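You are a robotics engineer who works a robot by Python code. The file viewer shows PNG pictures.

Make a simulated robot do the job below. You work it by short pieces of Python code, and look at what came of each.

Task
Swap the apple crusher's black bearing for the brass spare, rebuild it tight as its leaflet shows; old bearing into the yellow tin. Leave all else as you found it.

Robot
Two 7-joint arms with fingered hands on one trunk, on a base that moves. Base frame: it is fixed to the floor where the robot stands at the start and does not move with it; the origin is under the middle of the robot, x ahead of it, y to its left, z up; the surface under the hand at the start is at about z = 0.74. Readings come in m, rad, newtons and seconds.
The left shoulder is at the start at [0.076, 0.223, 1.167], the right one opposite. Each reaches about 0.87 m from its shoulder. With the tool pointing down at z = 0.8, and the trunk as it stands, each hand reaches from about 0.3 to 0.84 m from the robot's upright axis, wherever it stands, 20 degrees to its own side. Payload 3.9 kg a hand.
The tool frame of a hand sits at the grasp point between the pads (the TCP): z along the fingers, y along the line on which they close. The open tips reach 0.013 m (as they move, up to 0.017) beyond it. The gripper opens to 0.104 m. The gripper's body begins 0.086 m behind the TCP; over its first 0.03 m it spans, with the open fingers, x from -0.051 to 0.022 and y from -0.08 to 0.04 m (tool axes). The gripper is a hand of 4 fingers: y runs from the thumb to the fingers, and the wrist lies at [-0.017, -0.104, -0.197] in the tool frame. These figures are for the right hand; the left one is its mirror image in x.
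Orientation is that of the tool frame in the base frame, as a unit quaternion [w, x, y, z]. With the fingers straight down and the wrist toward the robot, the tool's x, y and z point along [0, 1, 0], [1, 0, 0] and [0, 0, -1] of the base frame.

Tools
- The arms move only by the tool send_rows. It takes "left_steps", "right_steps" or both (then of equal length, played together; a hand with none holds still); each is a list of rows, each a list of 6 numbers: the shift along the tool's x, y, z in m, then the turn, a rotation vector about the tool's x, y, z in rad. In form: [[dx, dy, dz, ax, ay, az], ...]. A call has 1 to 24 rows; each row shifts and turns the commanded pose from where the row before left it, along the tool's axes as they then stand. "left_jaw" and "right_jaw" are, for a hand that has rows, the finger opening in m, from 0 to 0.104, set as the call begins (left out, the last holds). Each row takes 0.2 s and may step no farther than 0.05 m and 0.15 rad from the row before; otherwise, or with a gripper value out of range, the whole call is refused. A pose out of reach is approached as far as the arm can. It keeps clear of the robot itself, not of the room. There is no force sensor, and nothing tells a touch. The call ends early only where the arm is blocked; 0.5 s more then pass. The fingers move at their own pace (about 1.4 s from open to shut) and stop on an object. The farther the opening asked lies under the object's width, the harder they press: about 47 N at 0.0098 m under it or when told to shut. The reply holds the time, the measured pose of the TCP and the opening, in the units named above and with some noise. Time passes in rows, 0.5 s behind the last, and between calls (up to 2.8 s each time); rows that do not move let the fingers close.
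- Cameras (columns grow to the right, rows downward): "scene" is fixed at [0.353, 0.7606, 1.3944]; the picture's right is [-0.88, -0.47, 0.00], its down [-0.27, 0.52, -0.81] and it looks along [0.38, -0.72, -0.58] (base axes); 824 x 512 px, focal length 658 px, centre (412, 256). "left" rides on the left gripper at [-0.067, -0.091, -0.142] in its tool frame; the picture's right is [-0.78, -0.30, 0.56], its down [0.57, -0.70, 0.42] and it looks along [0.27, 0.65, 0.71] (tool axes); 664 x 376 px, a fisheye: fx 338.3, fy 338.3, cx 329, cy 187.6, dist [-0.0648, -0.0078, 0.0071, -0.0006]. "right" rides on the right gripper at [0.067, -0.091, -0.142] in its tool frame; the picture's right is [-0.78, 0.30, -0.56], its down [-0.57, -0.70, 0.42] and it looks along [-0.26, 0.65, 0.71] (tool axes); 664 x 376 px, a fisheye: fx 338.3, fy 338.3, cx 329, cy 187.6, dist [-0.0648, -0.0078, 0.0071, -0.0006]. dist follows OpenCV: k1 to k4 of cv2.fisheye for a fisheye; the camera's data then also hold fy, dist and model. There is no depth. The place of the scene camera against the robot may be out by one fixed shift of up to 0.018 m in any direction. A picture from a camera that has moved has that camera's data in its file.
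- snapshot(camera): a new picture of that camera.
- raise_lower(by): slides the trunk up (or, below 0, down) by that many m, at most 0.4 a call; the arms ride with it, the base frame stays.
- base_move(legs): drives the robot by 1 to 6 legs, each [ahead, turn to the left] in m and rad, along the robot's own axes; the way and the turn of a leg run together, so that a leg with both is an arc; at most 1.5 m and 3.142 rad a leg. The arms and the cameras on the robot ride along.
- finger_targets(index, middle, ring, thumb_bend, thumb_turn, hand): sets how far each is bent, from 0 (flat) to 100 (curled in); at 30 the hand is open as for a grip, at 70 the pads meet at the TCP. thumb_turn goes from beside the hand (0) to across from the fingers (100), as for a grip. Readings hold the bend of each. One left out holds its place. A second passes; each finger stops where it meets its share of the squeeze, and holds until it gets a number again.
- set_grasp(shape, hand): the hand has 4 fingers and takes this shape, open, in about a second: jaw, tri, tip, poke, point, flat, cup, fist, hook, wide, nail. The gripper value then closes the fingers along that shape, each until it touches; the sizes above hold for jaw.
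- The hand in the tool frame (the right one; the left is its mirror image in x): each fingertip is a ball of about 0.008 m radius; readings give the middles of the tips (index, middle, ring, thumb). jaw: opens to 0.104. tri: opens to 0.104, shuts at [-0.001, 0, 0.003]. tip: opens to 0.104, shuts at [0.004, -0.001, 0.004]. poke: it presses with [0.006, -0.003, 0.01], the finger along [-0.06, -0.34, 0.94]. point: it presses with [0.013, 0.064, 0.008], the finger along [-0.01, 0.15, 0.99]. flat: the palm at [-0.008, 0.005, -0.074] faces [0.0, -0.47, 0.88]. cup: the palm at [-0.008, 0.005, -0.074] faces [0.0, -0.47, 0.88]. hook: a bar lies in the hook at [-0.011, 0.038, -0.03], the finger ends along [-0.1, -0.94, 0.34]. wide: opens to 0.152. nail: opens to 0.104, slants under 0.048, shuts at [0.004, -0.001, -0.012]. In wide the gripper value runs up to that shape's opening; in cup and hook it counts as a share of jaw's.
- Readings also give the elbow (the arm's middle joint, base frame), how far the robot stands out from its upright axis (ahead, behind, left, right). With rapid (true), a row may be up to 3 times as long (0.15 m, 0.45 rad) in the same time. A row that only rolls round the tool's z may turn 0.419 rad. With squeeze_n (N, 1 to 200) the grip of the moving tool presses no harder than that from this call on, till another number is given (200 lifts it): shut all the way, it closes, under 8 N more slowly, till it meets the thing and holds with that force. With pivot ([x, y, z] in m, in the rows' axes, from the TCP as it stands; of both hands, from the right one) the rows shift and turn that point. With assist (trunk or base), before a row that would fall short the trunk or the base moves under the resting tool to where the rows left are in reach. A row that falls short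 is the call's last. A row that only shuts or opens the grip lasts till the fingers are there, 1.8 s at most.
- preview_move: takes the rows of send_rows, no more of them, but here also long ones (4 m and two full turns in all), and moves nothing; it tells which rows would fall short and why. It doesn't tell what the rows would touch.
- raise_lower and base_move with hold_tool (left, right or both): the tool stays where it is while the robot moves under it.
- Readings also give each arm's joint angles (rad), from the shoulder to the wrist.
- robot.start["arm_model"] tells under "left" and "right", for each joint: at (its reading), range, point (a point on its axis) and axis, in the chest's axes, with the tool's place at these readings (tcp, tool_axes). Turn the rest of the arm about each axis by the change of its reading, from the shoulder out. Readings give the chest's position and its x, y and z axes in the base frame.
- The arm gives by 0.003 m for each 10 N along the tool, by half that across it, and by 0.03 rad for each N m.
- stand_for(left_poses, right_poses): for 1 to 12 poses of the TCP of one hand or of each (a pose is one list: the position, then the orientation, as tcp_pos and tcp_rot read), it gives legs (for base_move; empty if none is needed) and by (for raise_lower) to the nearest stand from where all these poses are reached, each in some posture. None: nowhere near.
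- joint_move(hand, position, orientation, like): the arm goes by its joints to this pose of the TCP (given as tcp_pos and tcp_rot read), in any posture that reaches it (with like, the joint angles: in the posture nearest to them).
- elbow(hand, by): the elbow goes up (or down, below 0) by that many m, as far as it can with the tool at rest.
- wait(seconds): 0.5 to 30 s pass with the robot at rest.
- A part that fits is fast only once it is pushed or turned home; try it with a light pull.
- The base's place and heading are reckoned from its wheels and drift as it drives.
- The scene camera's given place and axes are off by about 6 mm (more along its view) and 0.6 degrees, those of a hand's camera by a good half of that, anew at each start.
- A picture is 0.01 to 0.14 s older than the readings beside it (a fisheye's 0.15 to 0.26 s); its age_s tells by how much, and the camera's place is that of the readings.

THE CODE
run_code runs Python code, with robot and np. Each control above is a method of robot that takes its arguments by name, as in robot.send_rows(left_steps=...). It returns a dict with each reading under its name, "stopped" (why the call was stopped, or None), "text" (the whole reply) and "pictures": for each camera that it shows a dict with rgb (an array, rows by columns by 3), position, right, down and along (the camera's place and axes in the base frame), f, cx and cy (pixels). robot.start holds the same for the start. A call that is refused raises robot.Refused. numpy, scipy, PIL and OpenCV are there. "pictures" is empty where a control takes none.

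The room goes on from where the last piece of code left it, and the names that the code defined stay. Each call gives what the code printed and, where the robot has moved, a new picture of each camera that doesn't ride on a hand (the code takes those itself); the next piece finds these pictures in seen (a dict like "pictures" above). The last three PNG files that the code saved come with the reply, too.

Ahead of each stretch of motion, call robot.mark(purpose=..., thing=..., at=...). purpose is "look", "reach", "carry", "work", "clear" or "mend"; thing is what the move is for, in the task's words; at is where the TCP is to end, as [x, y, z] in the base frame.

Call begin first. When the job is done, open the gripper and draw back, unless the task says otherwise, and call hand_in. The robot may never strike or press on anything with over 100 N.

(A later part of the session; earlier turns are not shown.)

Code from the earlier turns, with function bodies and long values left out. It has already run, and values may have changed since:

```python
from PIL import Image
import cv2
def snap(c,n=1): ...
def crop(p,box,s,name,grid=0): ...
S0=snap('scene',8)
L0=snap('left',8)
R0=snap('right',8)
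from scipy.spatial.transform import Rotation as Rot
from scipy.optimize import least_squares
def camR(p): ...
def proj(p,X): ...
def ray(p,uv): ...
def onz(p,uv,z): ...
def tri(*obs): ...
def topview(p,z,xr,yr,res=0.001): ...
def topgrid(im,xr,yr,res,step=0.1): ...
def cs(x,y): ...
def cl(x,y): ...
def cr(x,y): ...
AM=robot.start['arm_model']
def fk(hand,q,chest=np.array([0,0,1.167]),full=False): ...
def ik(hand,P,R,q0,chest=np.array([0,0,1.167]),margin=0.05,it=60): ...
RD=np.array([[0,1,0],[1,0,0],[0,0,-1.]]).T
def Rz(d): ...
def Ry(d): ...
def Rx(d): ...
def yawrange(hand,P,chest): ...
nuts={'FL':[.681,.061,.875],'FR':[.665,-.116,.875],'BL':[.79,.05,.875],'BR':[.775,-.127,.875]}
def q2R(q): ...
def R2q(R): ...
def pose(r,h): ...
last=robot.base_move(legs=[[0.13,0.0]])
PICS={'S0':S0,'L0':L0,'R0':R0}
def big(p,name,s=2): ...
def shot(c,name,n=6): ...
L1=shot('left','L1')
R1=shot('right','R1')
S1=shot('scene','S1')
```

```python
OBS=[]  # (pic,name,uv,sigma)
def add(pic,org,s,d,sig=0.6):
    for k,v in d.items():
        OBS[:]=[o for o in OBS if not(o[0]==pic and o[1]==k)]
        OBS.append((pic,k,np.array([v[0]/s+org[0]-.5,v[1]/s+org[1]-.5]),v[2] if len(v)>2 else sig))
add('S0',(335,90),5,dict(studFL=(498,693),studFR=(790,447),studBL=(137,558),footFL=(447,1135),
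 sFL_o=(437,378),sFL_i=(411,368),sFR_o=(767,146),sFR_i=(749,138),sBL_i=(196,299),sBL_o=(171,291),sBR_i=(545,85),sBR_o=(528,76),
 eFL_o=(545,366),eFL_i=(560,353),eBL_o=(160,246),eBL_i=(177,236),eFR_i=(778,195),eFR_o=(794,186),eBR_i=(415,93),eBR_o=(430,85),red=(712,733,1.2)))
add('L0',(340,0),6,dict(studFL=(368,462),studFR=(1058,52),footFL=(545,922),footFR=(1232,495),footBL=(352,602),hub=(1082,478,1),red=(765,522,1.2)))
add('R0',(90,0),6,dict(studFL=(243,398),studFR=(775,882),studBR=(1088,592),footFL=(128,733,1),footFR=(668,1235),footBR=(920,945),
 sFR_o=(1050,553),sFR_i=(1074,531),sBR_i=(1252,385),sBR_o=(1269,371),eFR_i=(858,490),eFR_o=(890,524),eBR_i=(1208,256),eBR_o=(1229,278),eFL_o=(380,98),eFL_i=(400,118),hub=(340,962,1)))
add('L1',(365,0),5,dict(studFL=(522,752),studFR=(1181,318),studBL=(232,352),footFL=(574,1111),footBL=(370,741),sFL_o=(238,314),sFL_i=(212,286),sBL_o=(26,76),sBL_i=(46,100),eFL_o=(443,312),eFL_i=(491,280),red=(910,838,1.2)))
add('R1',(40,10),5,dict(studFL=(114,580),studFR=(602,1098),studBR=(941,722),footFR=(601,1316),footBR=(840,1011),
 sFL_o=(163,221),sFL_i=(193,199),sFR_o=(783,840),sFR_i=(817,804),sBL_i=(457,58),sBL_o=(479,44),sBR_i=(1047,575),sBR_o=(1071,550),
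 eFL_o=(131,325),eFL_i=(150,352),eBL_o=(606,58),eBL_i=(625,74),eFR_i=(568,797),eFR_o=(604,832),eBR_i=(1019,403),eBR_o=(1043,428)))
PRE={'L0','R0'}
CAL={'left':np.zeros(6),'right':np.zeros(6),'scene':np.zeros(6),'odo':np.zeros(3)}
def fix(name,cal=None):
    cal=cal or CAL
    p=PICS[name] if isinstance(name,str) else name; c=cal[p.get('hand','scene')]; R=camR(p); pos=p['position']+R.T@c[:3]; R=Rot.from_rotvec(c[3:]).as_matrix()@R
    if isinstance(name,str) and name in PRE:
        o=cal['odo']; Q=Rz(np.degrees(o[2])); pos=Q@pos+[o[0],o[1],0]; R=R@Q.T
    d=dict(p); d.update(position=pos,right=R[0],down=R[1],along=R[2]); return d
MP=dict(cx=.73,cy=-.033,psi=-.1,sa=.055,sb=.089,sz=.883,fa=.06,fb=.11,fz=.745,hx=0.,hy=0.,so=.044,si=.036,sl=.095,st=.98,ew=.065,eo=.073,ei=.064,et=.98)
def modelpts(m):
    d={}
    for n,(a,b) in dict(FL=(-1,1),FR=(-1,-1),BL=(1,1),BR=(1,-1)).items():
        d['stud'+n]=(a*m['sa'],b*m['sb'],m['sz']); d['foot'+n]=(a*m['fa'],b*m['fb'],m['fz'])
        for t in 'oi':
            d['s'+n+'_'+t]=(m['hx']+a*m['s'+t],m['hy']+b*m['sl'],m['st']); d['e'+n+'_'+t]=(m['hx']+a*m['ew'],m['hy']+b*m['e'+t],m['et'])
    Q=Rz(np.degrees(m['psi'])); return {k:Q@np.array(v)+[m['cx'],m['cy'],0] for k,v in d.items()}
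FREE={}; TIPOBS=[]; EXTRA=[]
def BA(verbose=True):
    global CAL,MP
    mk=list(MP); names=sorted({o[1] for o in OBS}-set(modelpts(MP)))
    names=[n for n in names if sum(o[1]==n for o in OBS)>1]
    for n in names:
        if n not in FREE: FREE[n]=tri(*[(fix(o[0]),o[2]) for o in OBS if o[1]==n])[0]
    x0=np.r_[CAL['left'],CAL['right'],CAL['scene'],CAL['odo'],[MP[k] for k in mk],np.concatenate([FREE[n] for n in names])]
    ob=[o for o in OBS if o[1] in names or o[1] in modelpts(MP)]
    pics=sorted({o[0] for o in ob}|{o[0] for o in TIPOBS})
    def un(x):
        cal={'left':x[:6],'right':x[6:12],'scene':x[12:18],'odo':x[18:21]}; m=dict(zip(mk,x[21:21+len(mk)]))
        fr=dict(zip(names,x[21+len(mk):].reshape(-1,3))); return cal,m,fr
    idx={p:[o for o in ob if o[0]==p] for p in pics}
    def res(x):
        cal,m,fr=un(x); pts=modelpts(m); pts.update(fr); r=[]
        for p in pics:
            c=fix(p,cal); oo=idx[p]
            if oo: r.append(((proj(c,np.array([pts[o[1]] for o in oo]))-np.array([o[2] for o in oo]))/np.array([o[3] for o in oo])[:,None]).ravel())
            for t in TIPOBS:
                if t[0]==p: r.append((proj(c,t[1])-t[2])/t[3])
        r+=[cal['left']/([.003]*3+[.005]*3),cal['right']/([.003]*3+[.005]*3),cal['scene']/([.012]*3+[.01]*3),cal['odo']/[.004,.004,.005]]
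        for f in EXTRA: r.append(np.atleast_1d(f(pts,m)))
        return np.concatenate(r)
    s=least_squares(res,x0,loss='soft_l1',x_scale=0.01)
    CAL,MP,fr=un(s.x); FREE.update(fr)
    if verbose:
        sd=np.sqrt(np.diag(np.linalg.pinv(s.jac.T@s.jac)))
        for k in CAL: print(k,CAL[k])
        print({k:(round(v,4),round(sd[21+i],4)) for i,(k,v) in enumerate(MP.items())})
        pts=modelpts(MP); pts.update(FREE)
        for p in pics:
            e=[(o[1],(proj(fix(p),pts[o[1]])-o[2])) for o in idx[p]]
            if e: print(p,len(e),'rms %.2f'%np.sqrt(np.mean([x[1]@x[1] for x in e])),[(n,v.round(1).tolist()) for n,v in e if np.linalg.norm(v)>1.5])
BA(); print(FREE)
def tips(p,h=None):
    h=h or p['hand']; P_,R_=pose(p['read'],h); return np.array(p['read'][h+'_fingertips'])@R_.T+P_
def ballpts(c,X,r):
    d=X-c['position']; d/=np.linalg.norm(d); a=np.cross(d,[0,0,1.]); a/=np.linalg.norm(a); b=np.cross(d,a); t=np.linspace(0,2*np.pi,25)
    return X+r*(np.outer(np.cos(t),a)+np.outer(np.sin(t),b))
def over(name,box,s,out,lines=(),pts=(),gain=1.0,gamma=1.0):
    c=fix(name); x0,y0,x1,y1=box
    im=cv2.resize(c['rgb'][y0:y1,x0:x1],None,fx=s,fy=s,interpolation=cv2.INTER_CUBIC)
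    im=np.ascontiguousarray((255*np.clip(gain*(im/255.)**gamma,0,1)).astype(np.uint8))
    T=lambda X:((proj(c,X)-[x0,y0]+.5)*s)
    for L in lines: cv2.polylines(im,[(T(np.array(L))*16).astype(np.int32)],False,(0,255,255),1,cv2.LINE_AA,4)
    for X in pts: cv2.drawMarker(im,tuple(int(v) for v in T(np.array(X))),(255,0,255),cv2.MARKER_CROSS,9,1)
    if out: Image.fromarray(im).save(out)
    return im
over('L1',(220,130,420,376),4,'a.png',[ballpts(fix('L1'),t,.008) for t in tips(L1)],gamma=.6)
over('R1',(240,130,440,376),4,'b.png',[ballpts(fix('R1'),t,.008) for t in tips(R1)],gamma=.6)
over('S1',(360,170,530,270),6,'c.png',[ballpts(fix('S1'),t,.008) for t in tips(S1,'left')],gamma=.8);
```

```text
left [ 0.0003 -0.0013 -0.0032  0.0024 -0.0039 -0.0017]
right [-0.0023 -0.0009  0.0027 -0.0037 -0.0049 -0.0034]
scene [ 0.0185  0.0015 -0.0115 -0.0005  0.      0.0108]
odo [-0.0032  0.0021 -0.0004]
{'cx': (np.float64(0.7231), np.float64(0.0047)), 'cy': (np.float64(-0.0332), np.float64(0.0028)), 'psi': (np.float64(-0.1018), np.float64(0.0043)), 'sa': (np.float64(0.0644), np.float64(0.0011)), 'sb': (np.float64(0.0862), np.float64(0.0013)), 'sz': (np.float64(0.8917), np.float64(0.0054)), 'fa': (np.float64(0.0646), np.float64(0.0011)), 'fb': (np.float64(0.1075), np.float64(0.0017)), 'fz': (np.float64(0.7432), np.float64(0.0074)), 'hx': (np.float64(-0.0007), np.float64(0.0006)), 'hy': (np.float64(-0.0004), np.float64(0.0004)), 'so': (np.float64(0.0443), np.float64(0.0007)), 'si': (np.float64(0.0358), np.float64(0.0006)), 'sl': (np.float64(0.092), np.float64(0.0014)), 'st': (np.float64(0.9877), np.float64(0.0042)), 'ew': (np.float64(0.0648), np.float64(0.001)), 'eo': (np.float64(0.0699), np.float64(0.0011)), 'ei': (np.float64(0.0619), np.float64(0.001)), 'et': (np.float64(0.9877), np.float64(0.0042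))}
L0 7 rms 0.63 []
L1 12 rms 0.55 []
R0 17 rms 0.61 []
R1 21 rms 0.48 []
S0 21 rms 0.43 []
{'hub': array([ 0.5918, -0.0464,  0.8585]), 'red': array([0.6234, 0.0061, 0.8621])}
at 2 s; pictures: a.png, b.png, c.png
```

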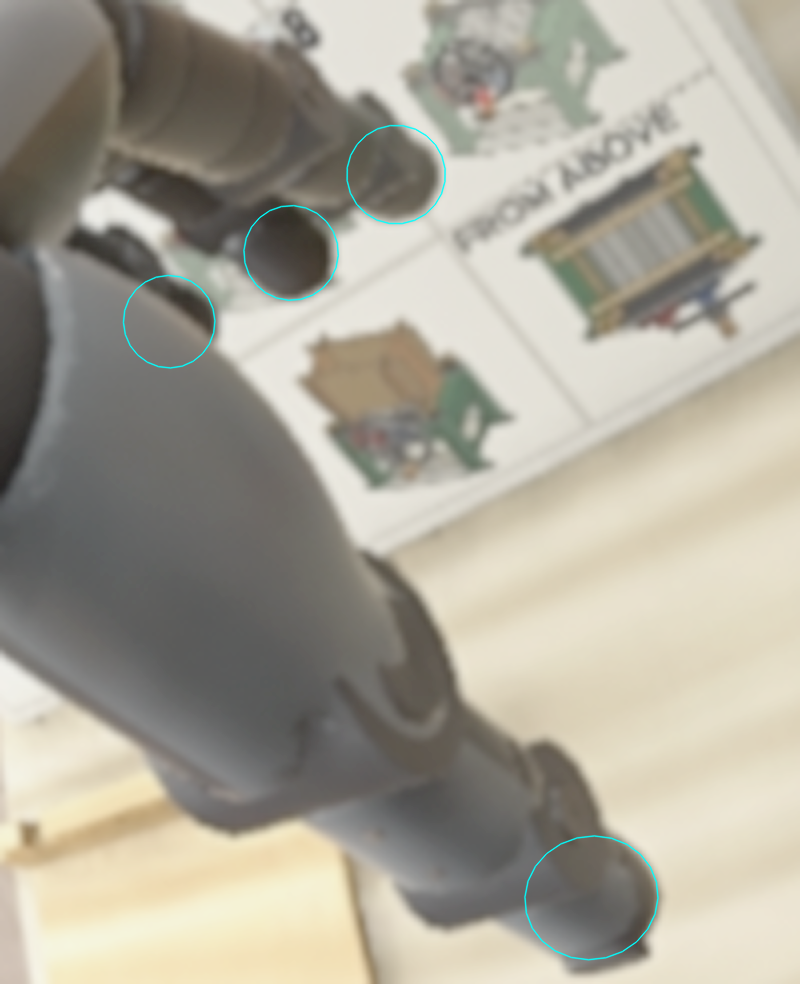

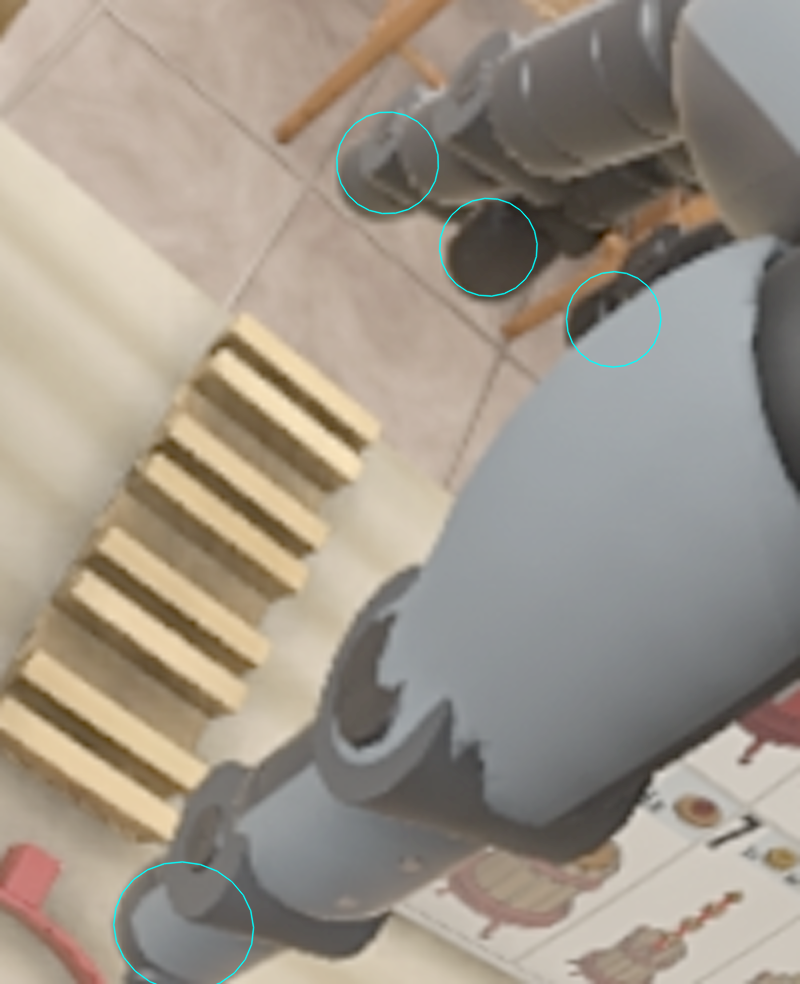

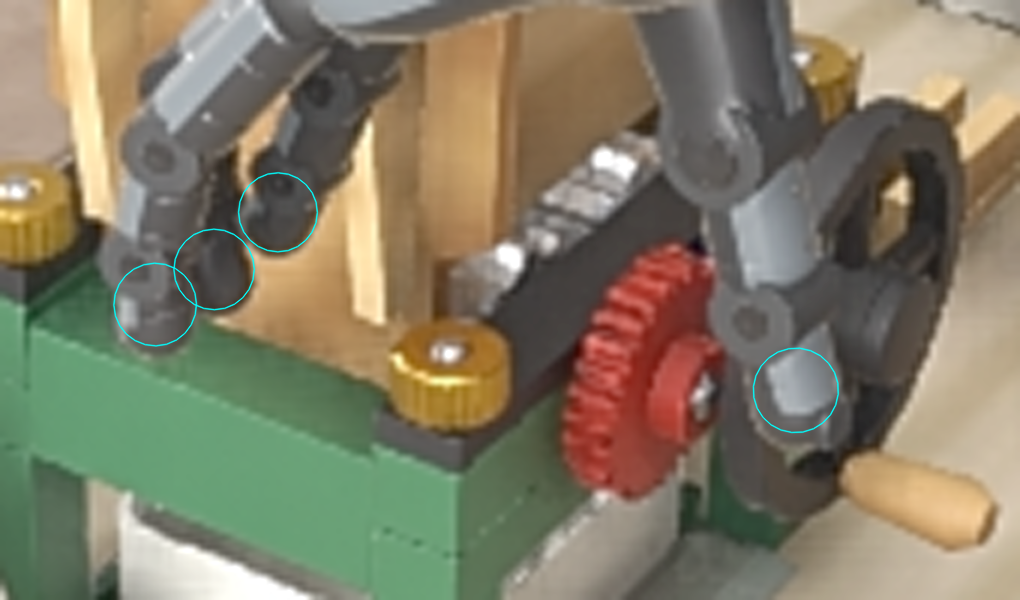

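```python
for a,b in((L0,L1),(R0,R1)):
    Q=camR(b).T@camR(a); print(Rot.from_matrix(Q).as_rotvec(), b['position']-Q@a['position'])
    print(b['position'],b['along'])
r=robot.snapshot(camera='left'); print(r['text'], r['taken'])
import inspect
print([m for m in dir(robot) if not m.startswith('_')])
r=robot.preview_move(left_steps=[[0,0,-0.03,0,0,1.5]]); print(r)
```

```text
[-0.0005 -0.0026  0.004 ] [ 0.1296 -0.0005 -0.0023]
[0.5118 0.1    1.1296] [ 0.6488  0.2678 -0.7122]
[0.0016 0.0019 0.0039] [0.1243 0.0019 0.0012]
[ 0.5298 -0.142   1.2213] [ 0.6497 -0.2621 -0.7136]
taken 
['Refused', 'start']
{'stopped': None, 'text': 'every row is in reach\nleft fingertips at the last pose, as now bent (base frame): [[0.595, 0.11, 1.014], [0.618, 0.11, 1.013], [0.642, 0.112, 1.017], [0.599, 0.229, 1.016]]', 'every row is in reach': '', 'left fingertips at the last pose, as now bent (base frame)': [[0.595, 0.11, 1.014], [0.618, 0.11, 1.013], [0.642, 0.112, 1.017], [0.599, 0.229, 1.016]], 'pictures': {}}
at 2 s; pictures: scene
```

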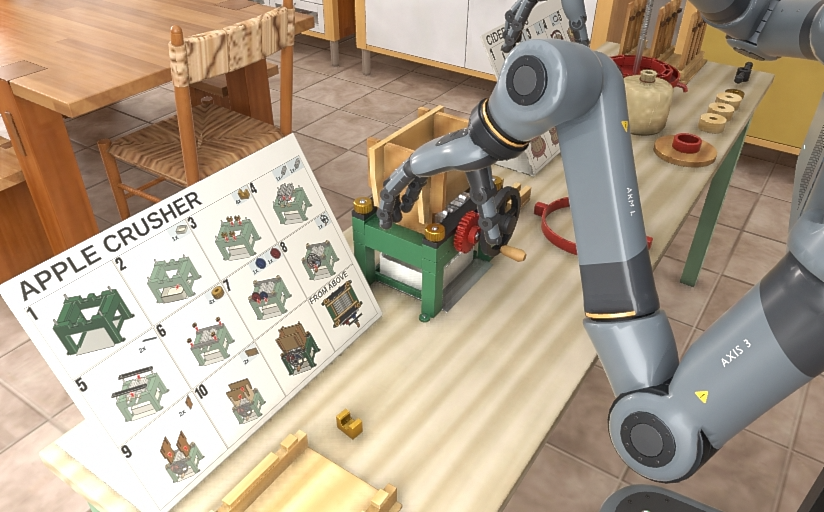

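```python
rng=np.random.default_rng(0)
TIPKEY='%s fingertips at the last pose, as now bent (base frame)'
def est_cmd(h,n=10):
    A=[];B=[]; ft=np.array(last[h+'_fingertips'])
    for i in range(n):
        d=rng.uniform(-0.06,0.06,3); 
        r=robot.preview_move(**{h+'_steps':[list(d)+[0,0,0]]})
        if TIPKEY%h not in r or 'every row' not in r['text']: continue
        A.append(ft+d); B.append(np.array(r[TIPKEY%h]))
    A=np.vstack(A);B=np.vstack(B); a=A.mean(0);b=B.mean(0)
    R=Rot.align_vectors(B-b,A-a)[0].as_matrix(); P=b-R@a
    return P,R,np.std(B-(A@R.T+P))
for h in('left','right'):
    for i in range(2):
        P_,R_,s=est_cmd(h); print(h,P_,Rot.from_matrix(R_@RD.T).as_rotvec(),s)
    print(pose(last,h)[0],fk(h,last[h+'_joint angles'],np.array(last['chest position']))[0])
```

```text
left [0.6034 0.1692 0.9868] [-0.0016  0.0038  0.0026] 0.0005257893826031224
left [0.6032 0.1693 0.987 ] [-0.0027  0.0046  0.0002] 0.0005448162708397131
[0.6024 0.1684 0.9865] [0.6041 0.1676 0.9859]
right [ 0.6205 -0.2067  1.0772] [-0.0014  0.0006  0.0005] 0.00038099850493069
right [ 0.6205 -0.2068  1.0771] [-0.0019  0.001   0.0025] 0.0004087551590575013
[ 0.6197 -0.2056  1.0779] [ 0.6209 -0.2091  1.0766]
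at 2 s; pictures: scene
```

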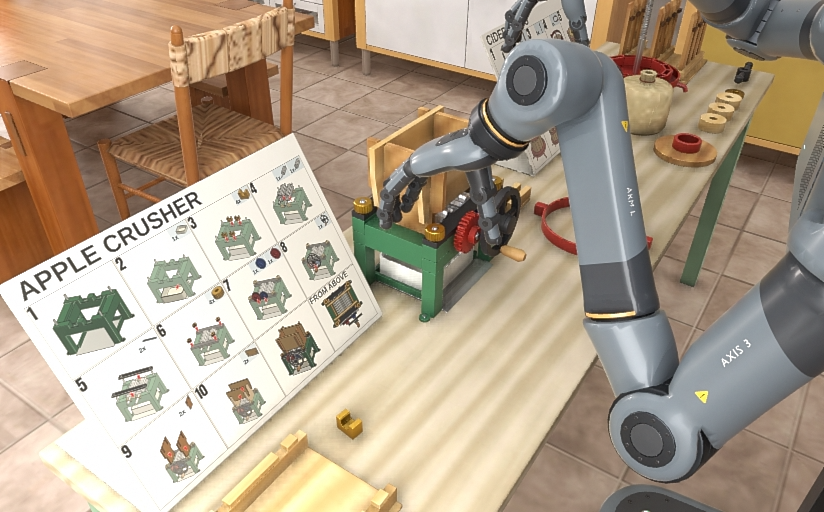

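```python
from scipy.spatial.transform import Slerp
CMD={'left':(np.array([0.6033,0.1692,0.9872]),Rz(0.2)@RD),'right':(np.array([0.6205,-0.2068,1.0775]),Rz(0.2)@RD)}
for k in('L1','R1'): PICS[k]['cmd']=CMD[PICS[k]['hand']]
def dense(start,wps,blend):
    K=[start]+[(np.array(p,float),r) for p,r in wps]; Ps=[K[0][0]];Rs=[K[0][1]]
    def lerp(a,b,t): return a[0]+(b[0]-a[0])*t, a[1]@Rot.from_rotvec(t*Rot.from_matrix(a[1].T@b[1]).as_rotvec()).as_matrix()
    out=[K[0]]; cur=K[0]
    for i in range(1,len(K)):
        if i<len(K)-1 and blend>0:
            l1=np.linalg.norm(K[i][0]-K[i-1][0])+1e-9; l2=np.linalg.norm(K[i+1][0]-K[i][0])+1e-9; b=min(blend,.5*l1,.5*l2)
            A=lerp(K[i-1],K[i],1-b/l1); B=lerp(K[i],K[i+1],b/l2)
            out+=[lerp(cur,A,t) for t in np.linspace(0,1,41)[1:]]
            out+=[lerp(lerp(A,K[i],t),lerp(K[i],B,t),t) for t in np.linspace(0,1,21)[1:]]; cur=B
        else: out+=[lerp(cur,K[i],t) for t in np.linspace(0,1,61)[1:]]; cur=K[i]
    return out,lerp
def plan(h,wps,v=0.04,w=0.13,blend=0.03,n=None,ease=True,start=None):
    D,lerp=dense(start or CMD[h],wps,blend)
    c=np.r_[0,np.cumsum([max(np.linalg.norm(b[0]-a[0])/v,Rot.from_matrix(a[1].T@b[1]).magnitude()/w)+1e-9 for a,b in zip(D,D[1:])])]
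    if n is None: n=max(1,int(np.ceil(c[-1]-1e-4+(1.0 if ease and c[-1]>1.5 else 0))))
    wt=np.ones(n)
    if ease and n>2: wt[0]=wt[-1]=0.5
    s=np.cumsum(wt)/wt.sum()*c[-1]; out=[]
    for x in s:
        j=min(np.searchsorted(c,x-1e-12),len(c)-1); j=max(j,1); out.append(lerp(D[j-1],D[j],min(1,(x-c[j-1])/(c[j]-c[j-1]))))
    return out
def torows(start,poses):
    rows=[];a=start
    for b in poses:
        rows.append([float(x) for x in np.r_[a[1].T@(b[0]-a[0]),Rot.from_matrix(a[1].T@b[1]).as_rotvec()]]); a=b
    return rows
HIST=[]
def report(hs):
    for h in hs:
        P_,R_=pose(last,h); e=(P_-CMD[h][0])*1000; a=np.degrees(Rot.from_matrix(R_@CMD[h][1].T).as_rotvec())
        print(h,'t',last['time_s'],'cmd',CMD[h][0].round(4),'err mm',e.round(1),'deg',a.round(2),'open',last[h+'_opening'],'bend',last[h+'_bend'],'q',last[h+'_joint angles'],'chest z',last['chest position'][2])
def play(poses,jaw={},sq=None,dry=False,quiet=False,**kw):
    global last
    hs=list(poses); n=len(poses[hs[0]])
    if dry:
        k=max(1,int(np.ceil(n/24))); ix=list(range(n-1,-1,-k))[::-1]
        r=robot.preview_move(**{h+'_steps':torows(CMD[h],[poses[h][i] for i in ix]) for h in hs}); print(n,'rows:',r['text'][:600]); return 'every row' in r['text']
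    nch=int(np.ceil(n/24)); cuts=np.linspace(0,n,nch+1).round().astype(int)
    for i0,i1 in zip(cuts,cuts[1:]):
        a={h+'_steps':torows(CMD[h],poses[h][i0:i1]) for h in hs}
        if i0==0:
            for h in jaw: a[h+'_jaw']=float(jaw[h])
            if sq: a['squeeze_n']=sq
        last=robot.send_rows(**a,**kw)
        for h in hs: CMD[h]=poses[h][i1-1]
        HIST.append((dict(CMD),{k:v for k,v in last.items() if k!='pictures'}))
        extra=[l for l in last['text'].split('\n') if not l.startswith(('time_s','left_','right_','trunk','robot x','stands','chest'))]
        if extra: print('NOTE',extra)
        if last['stopped']:
            print('STOPPED',last['stopped']); report(hs); raise RuntimeError('stopped')
    if not quiet: report(hs)
    return True
def go(left=None,right=None,jaw={},sq=None,dry=False,quiet=False,**kw):
    W={h:w for h,w in(('left',left),('right',right)) if w is not None}
    n=kw.pop('n',None) or max(len(plan(h,w,**kw)) for h,w in W.items())
    return play({h:plan(h,w,n=n,**kw) for h,w in W.items()},jaw,sq,dry,quiet)
def grip(jaw,sq=None,quiet=False): return play({h:[CMD[h]] for h in jaw},jaw,sq,quiet=quiet)
def shot(c,name,n=6):
    p=snap(c,n); p['read']={k:v for k,v in last.items() if k!='pictures'}; p['hand']=c; PICS[name]=p
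    if c!='scene': p['cmd']=CMD[c]
    return p
def C(x,y,z): return Rz(np.degrees(MP['psi']))@np.array([x,y,z],float)+[MP['cx'],MP['cy'],0]
def Ci(P): return Rz(-np.degrees(MP['psi']))@(np.array(P,float)-[MP['cx'],MP['cy'],0])
def Y(d): return Rz(np.degrees(MP['psi'])+d)@RD
print(tri((fix('S0'),(292.7,133.3)),(fix('L1'),(301,2))),tri((fix('S0'),(381.5,318)),(fix('L1'),(439.5,200))))
WL=[(np.array([.645,.14,1.045]),Y(-35)),(C(-.0125,.066,1.03),Y(-90))]
WR=[(C(-.0125,-.066,1.03),Y(90))]
go(WL,WR,dry=True)
```

```text
(array([0.876 , 0.0917, 1.0024]), [[-0.0, -0.1], [0.0, 0.1]]) (array([0.7303, 0.1079, 0.7371]), [[-1.0, -0.8], [0.9, 1.2]])
14 rows: every row is in reach
left fingertips at the last pose, as now bent (base frame): [[0.699, -0.024, 1.026], [0.722, -0.027, 1.025], [0.746, -0.029, 1.029], [0.723, 0.093, 1.028]]
right fingertips at the last pose, as now bent (base frame): [[0.698, -0.038, 1.026], [0.721, -0.039, 1.025], [0.745, -0.042, 1.029], [0.698, -0.157, 1.028]]
at 2 s; pictures: scene
```

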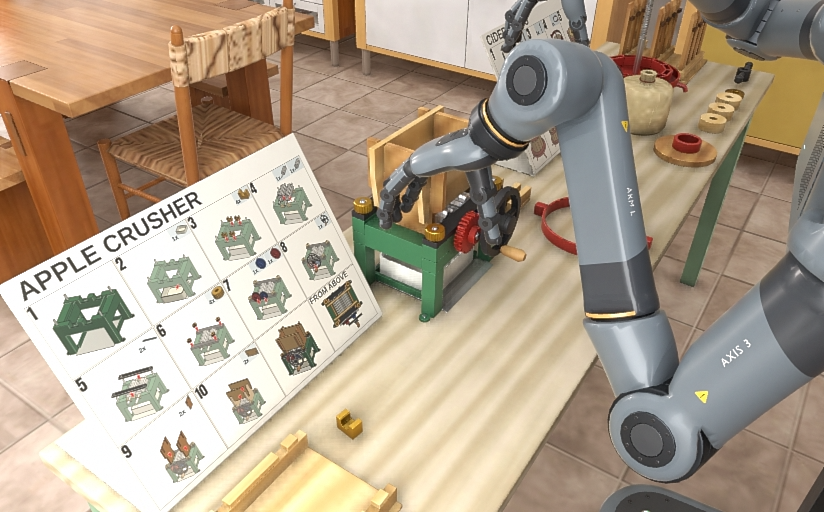

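```python
robot.mark(purpose='reach',thing='hopper of the apple crusher',at=list(C(-.0125,.066,.968)))
go([(np.array([.66,.115,1.04]),Y(-45))],[(np.array([.665,-.15,1.055]),Y(45))],jaw={'left':.036,'right':.036})
shot('left','L2'); shot('right','R2')
go([(C(-.0125,.066,1.025),Y(-90))],[(C(-.0125,-.066,1.025),Y(90))])
shot('left','L3'); shot('right','R3'); shot('scene','S3')
print(last['left_fingertips'],last['right_fingertips'])
def mosaic(names,out,s=1.25):
    ims=[over(n,(0,0,664,376),s,None,pts=list(modelpts(MP).values())) for n in names]
    Image.fromarray(np.vstack([np.hstack(ims[i:i+2]) for i in range(0,len(ims),2)])).save(out)
mosaic(['L2','R2','L3','R3'],'a.png')
```

```text
NOTE ["left joints allow a turn about the tool's z of: [3.142, -2.618]", "right joints allow a turn about the tool's z of: [3.142, -3.316]"]
left t 3.9 cmd [0.66  0.115 1.04 ] err mm [-0.9  0.   0.6] deg [-0.18 -0.18 -0.27] open 0.0355 bend [56.0, 56.0, 56.0, 57.0, 100.0] q [0.628, 0.452, -0.164, 2.124, 0.953, -1.838, -0.005] chest z 1.168
right t 3.9 cmd [ 0.665 -0.15   1.055] err mm [ 0.  -0.9 -0.3] deg [0.05 0.1  0.27] open 0.0333 bend [56.0, 56.0, 56.0, 58.0, 100.0] q [0.675, 1.004, -0.321, 2.197, 1.227, -1.485, 0.325] chest z 1.168
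NOTE ["left joints allow a turn about the tool's z of: [1.222, -4.014]", "right joints allow a turn about the tool's z of: [3.84, -2.443]"]
left t 6.2 cmd [0.7174 0.0337 1.025 ] err mm [-0.4  0.1  0.3] deg [-0.11  0.12 -0.01] open 0.0355 bend [56.0, 56.0, 56.0, 57.0, 100.0] q [0.997, 0.419, -0.356, 1.52, 1.391, -1.765, -0.709] chest z 1.1681
right t 6.2 cmd [ 0.704  -0.0976  1.025 ] err mm [-0.7  0.9  0.2] deg [-0.23  0.01 -0.12] open 0.0352 bend [56.0, 56.0, 56.0, 57.0, 100.0] q [0.911, 0.777, -0.449, 1.745, 1.573, -1.559, -0.529] chest z 1.1681
[[-0.0099, 0.0259, 0.0035], [0.0111, 0.0264, 0.0042], [0.032, 0.0258, 0.0002], [0.0003, -0.0278, 0.003]] [[0.009, 0.0259, 0.0047], [-0.0106, 0.0264, 0.0047], [-0.0312, 0.0259, 0.0003], [0.0, -0.0268, 0.0036]]
at 6 s; pictures: scene, a.png
```

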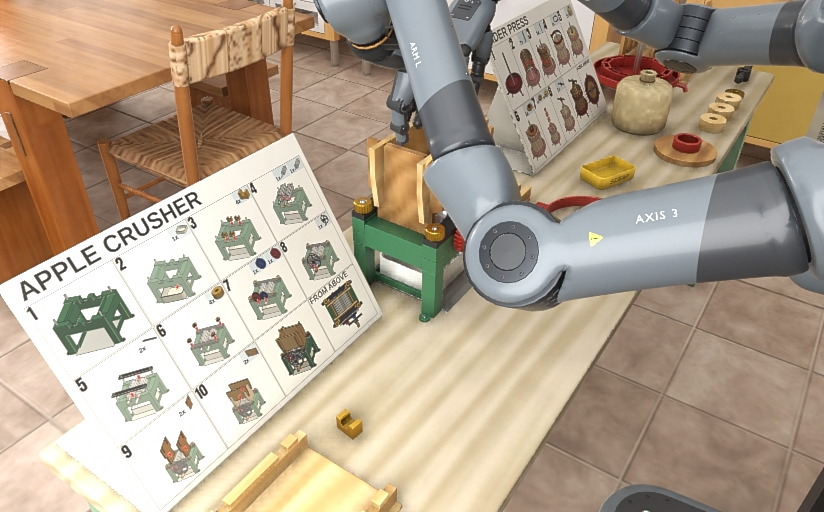

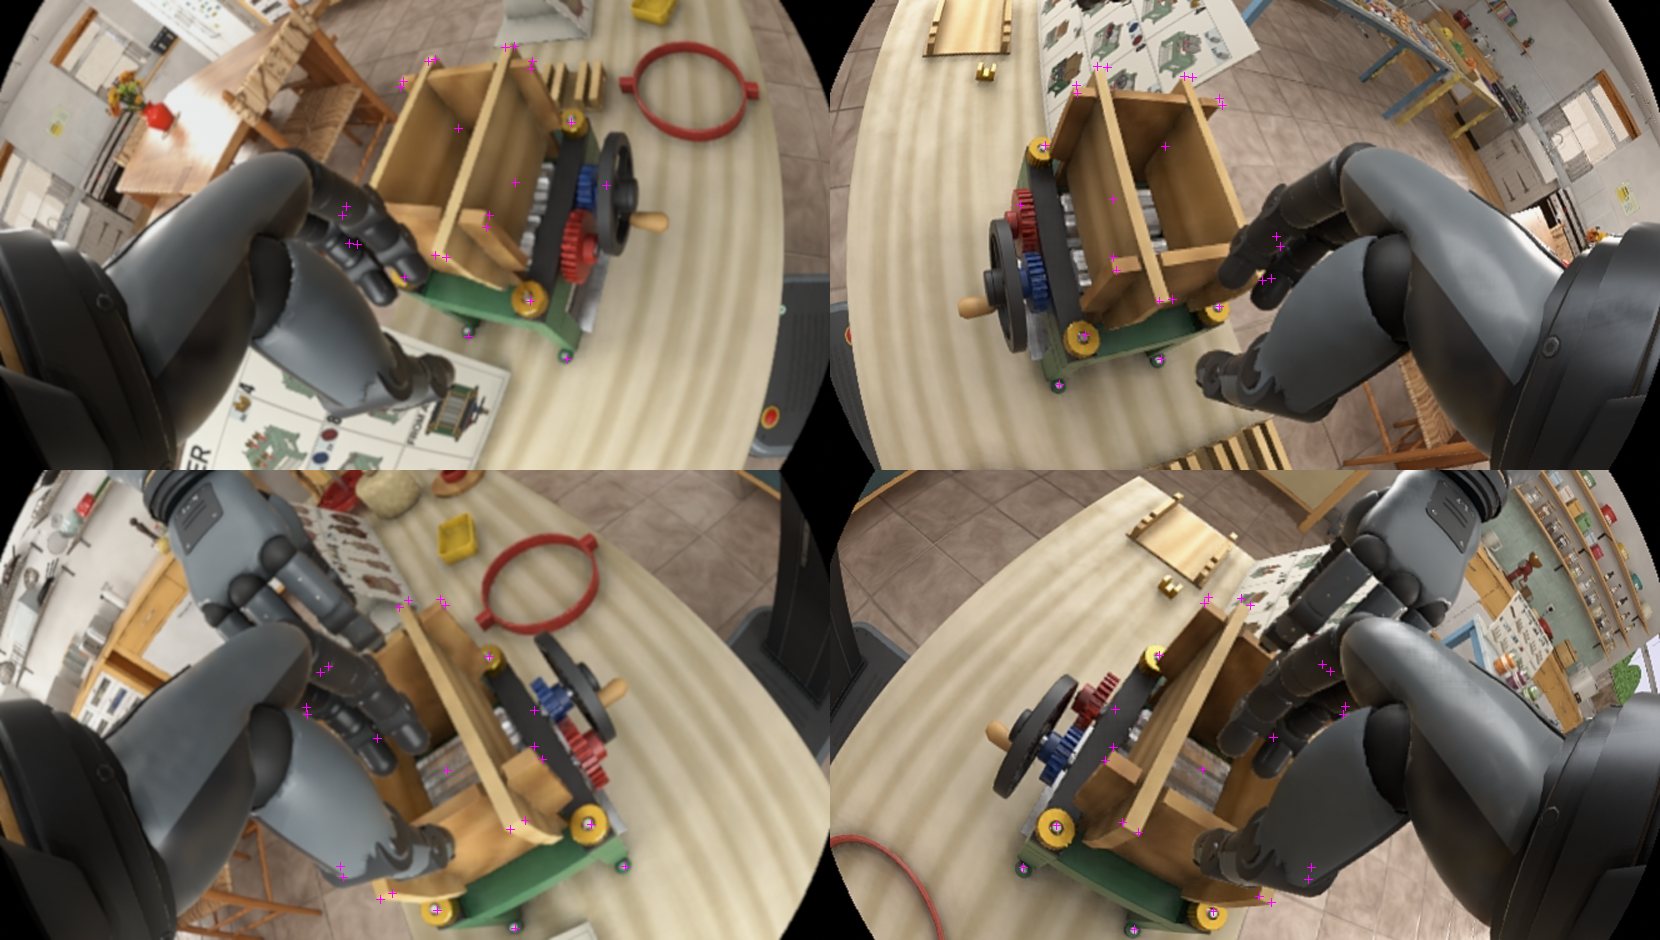

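```python
crop(PICS['L2'],(290,20,550,300),5,'a.png',20)
crop(PICS['R2'],(95,45,355,325),5,'b.png',20)
```

```text
at 6 s; pictures: a.png, b.png
```

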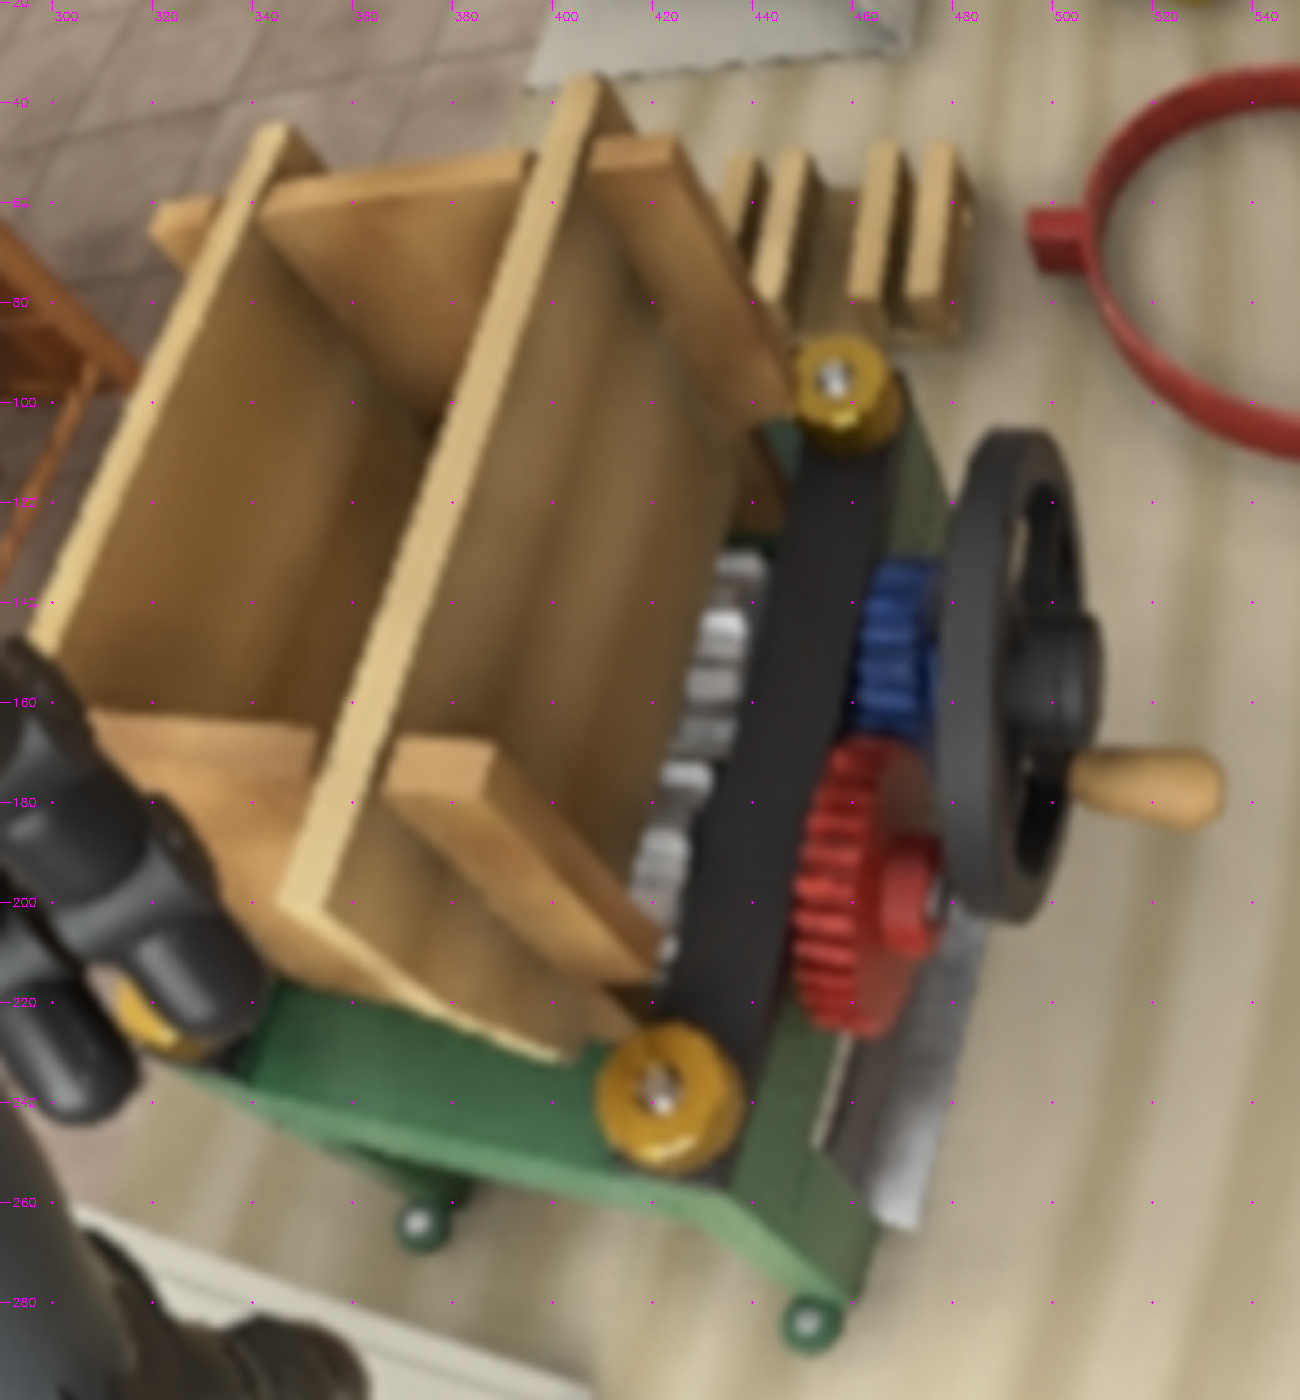

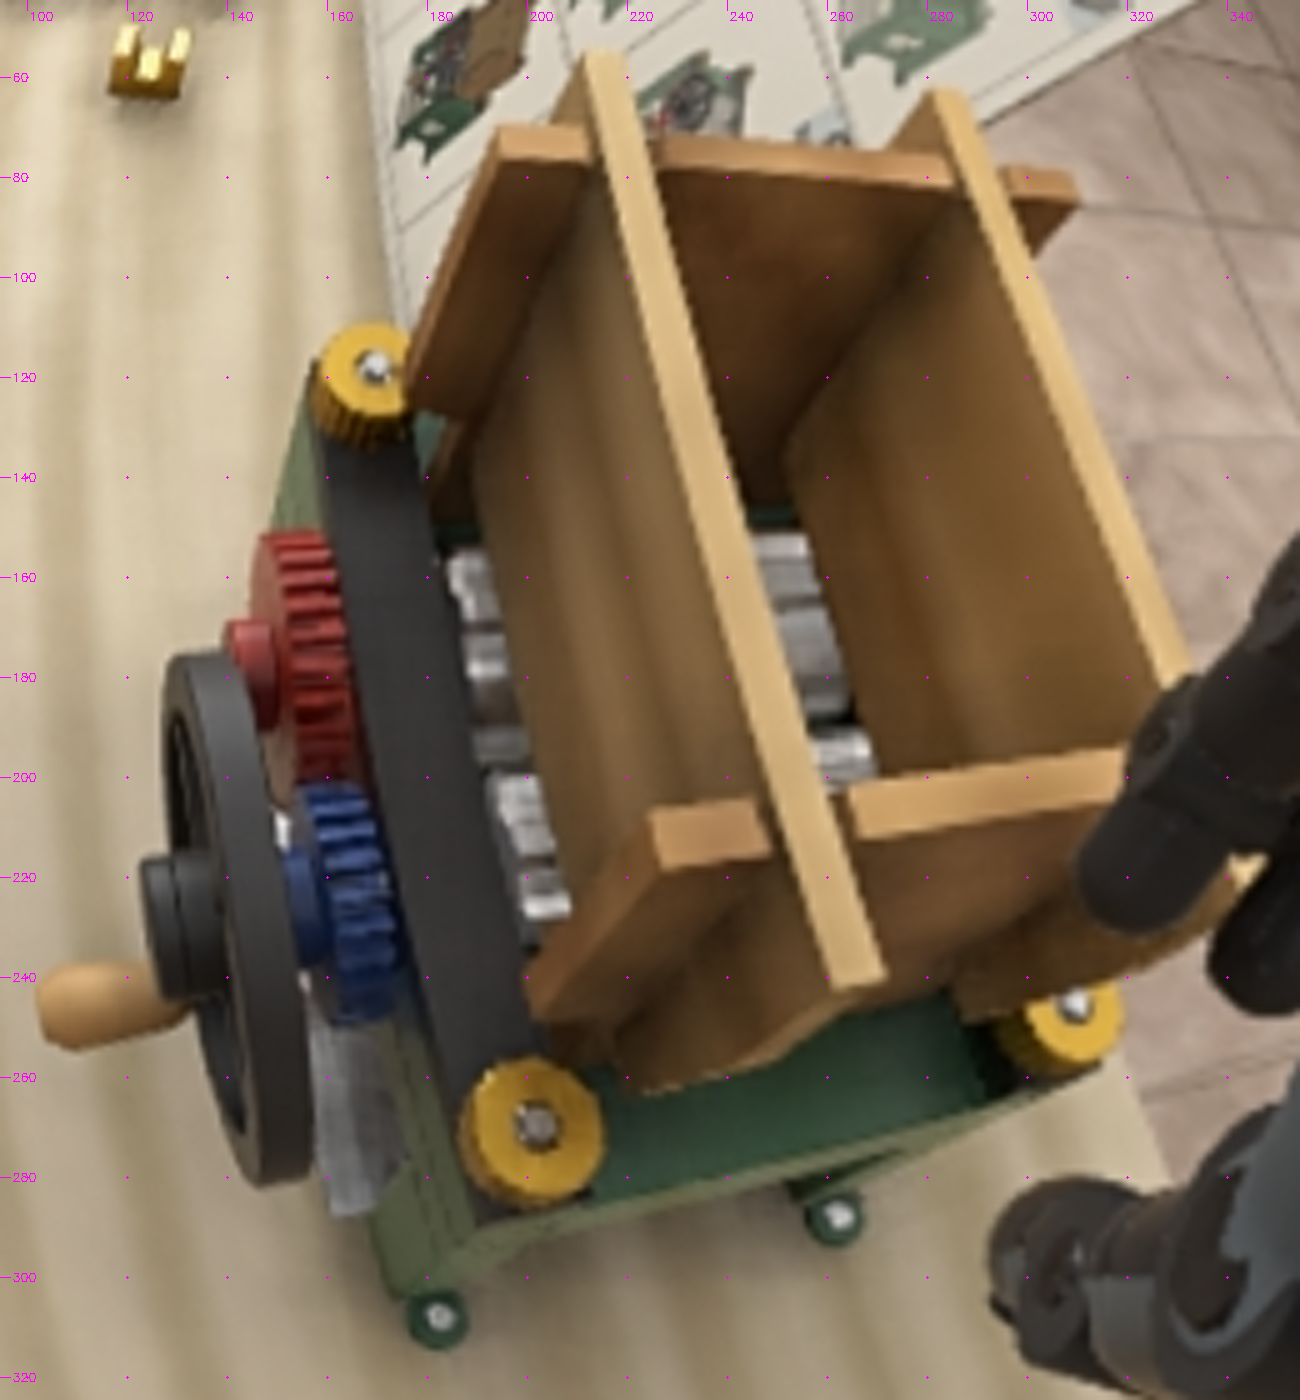

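```python
crop(PICS['L3'],(280,96,540,376),5,'a.png',20)
crop(PICS['R3'],(115,96,375,376),5,'b.png',20)
```

```text
at 6 s; pictures: a.png, b.png
```

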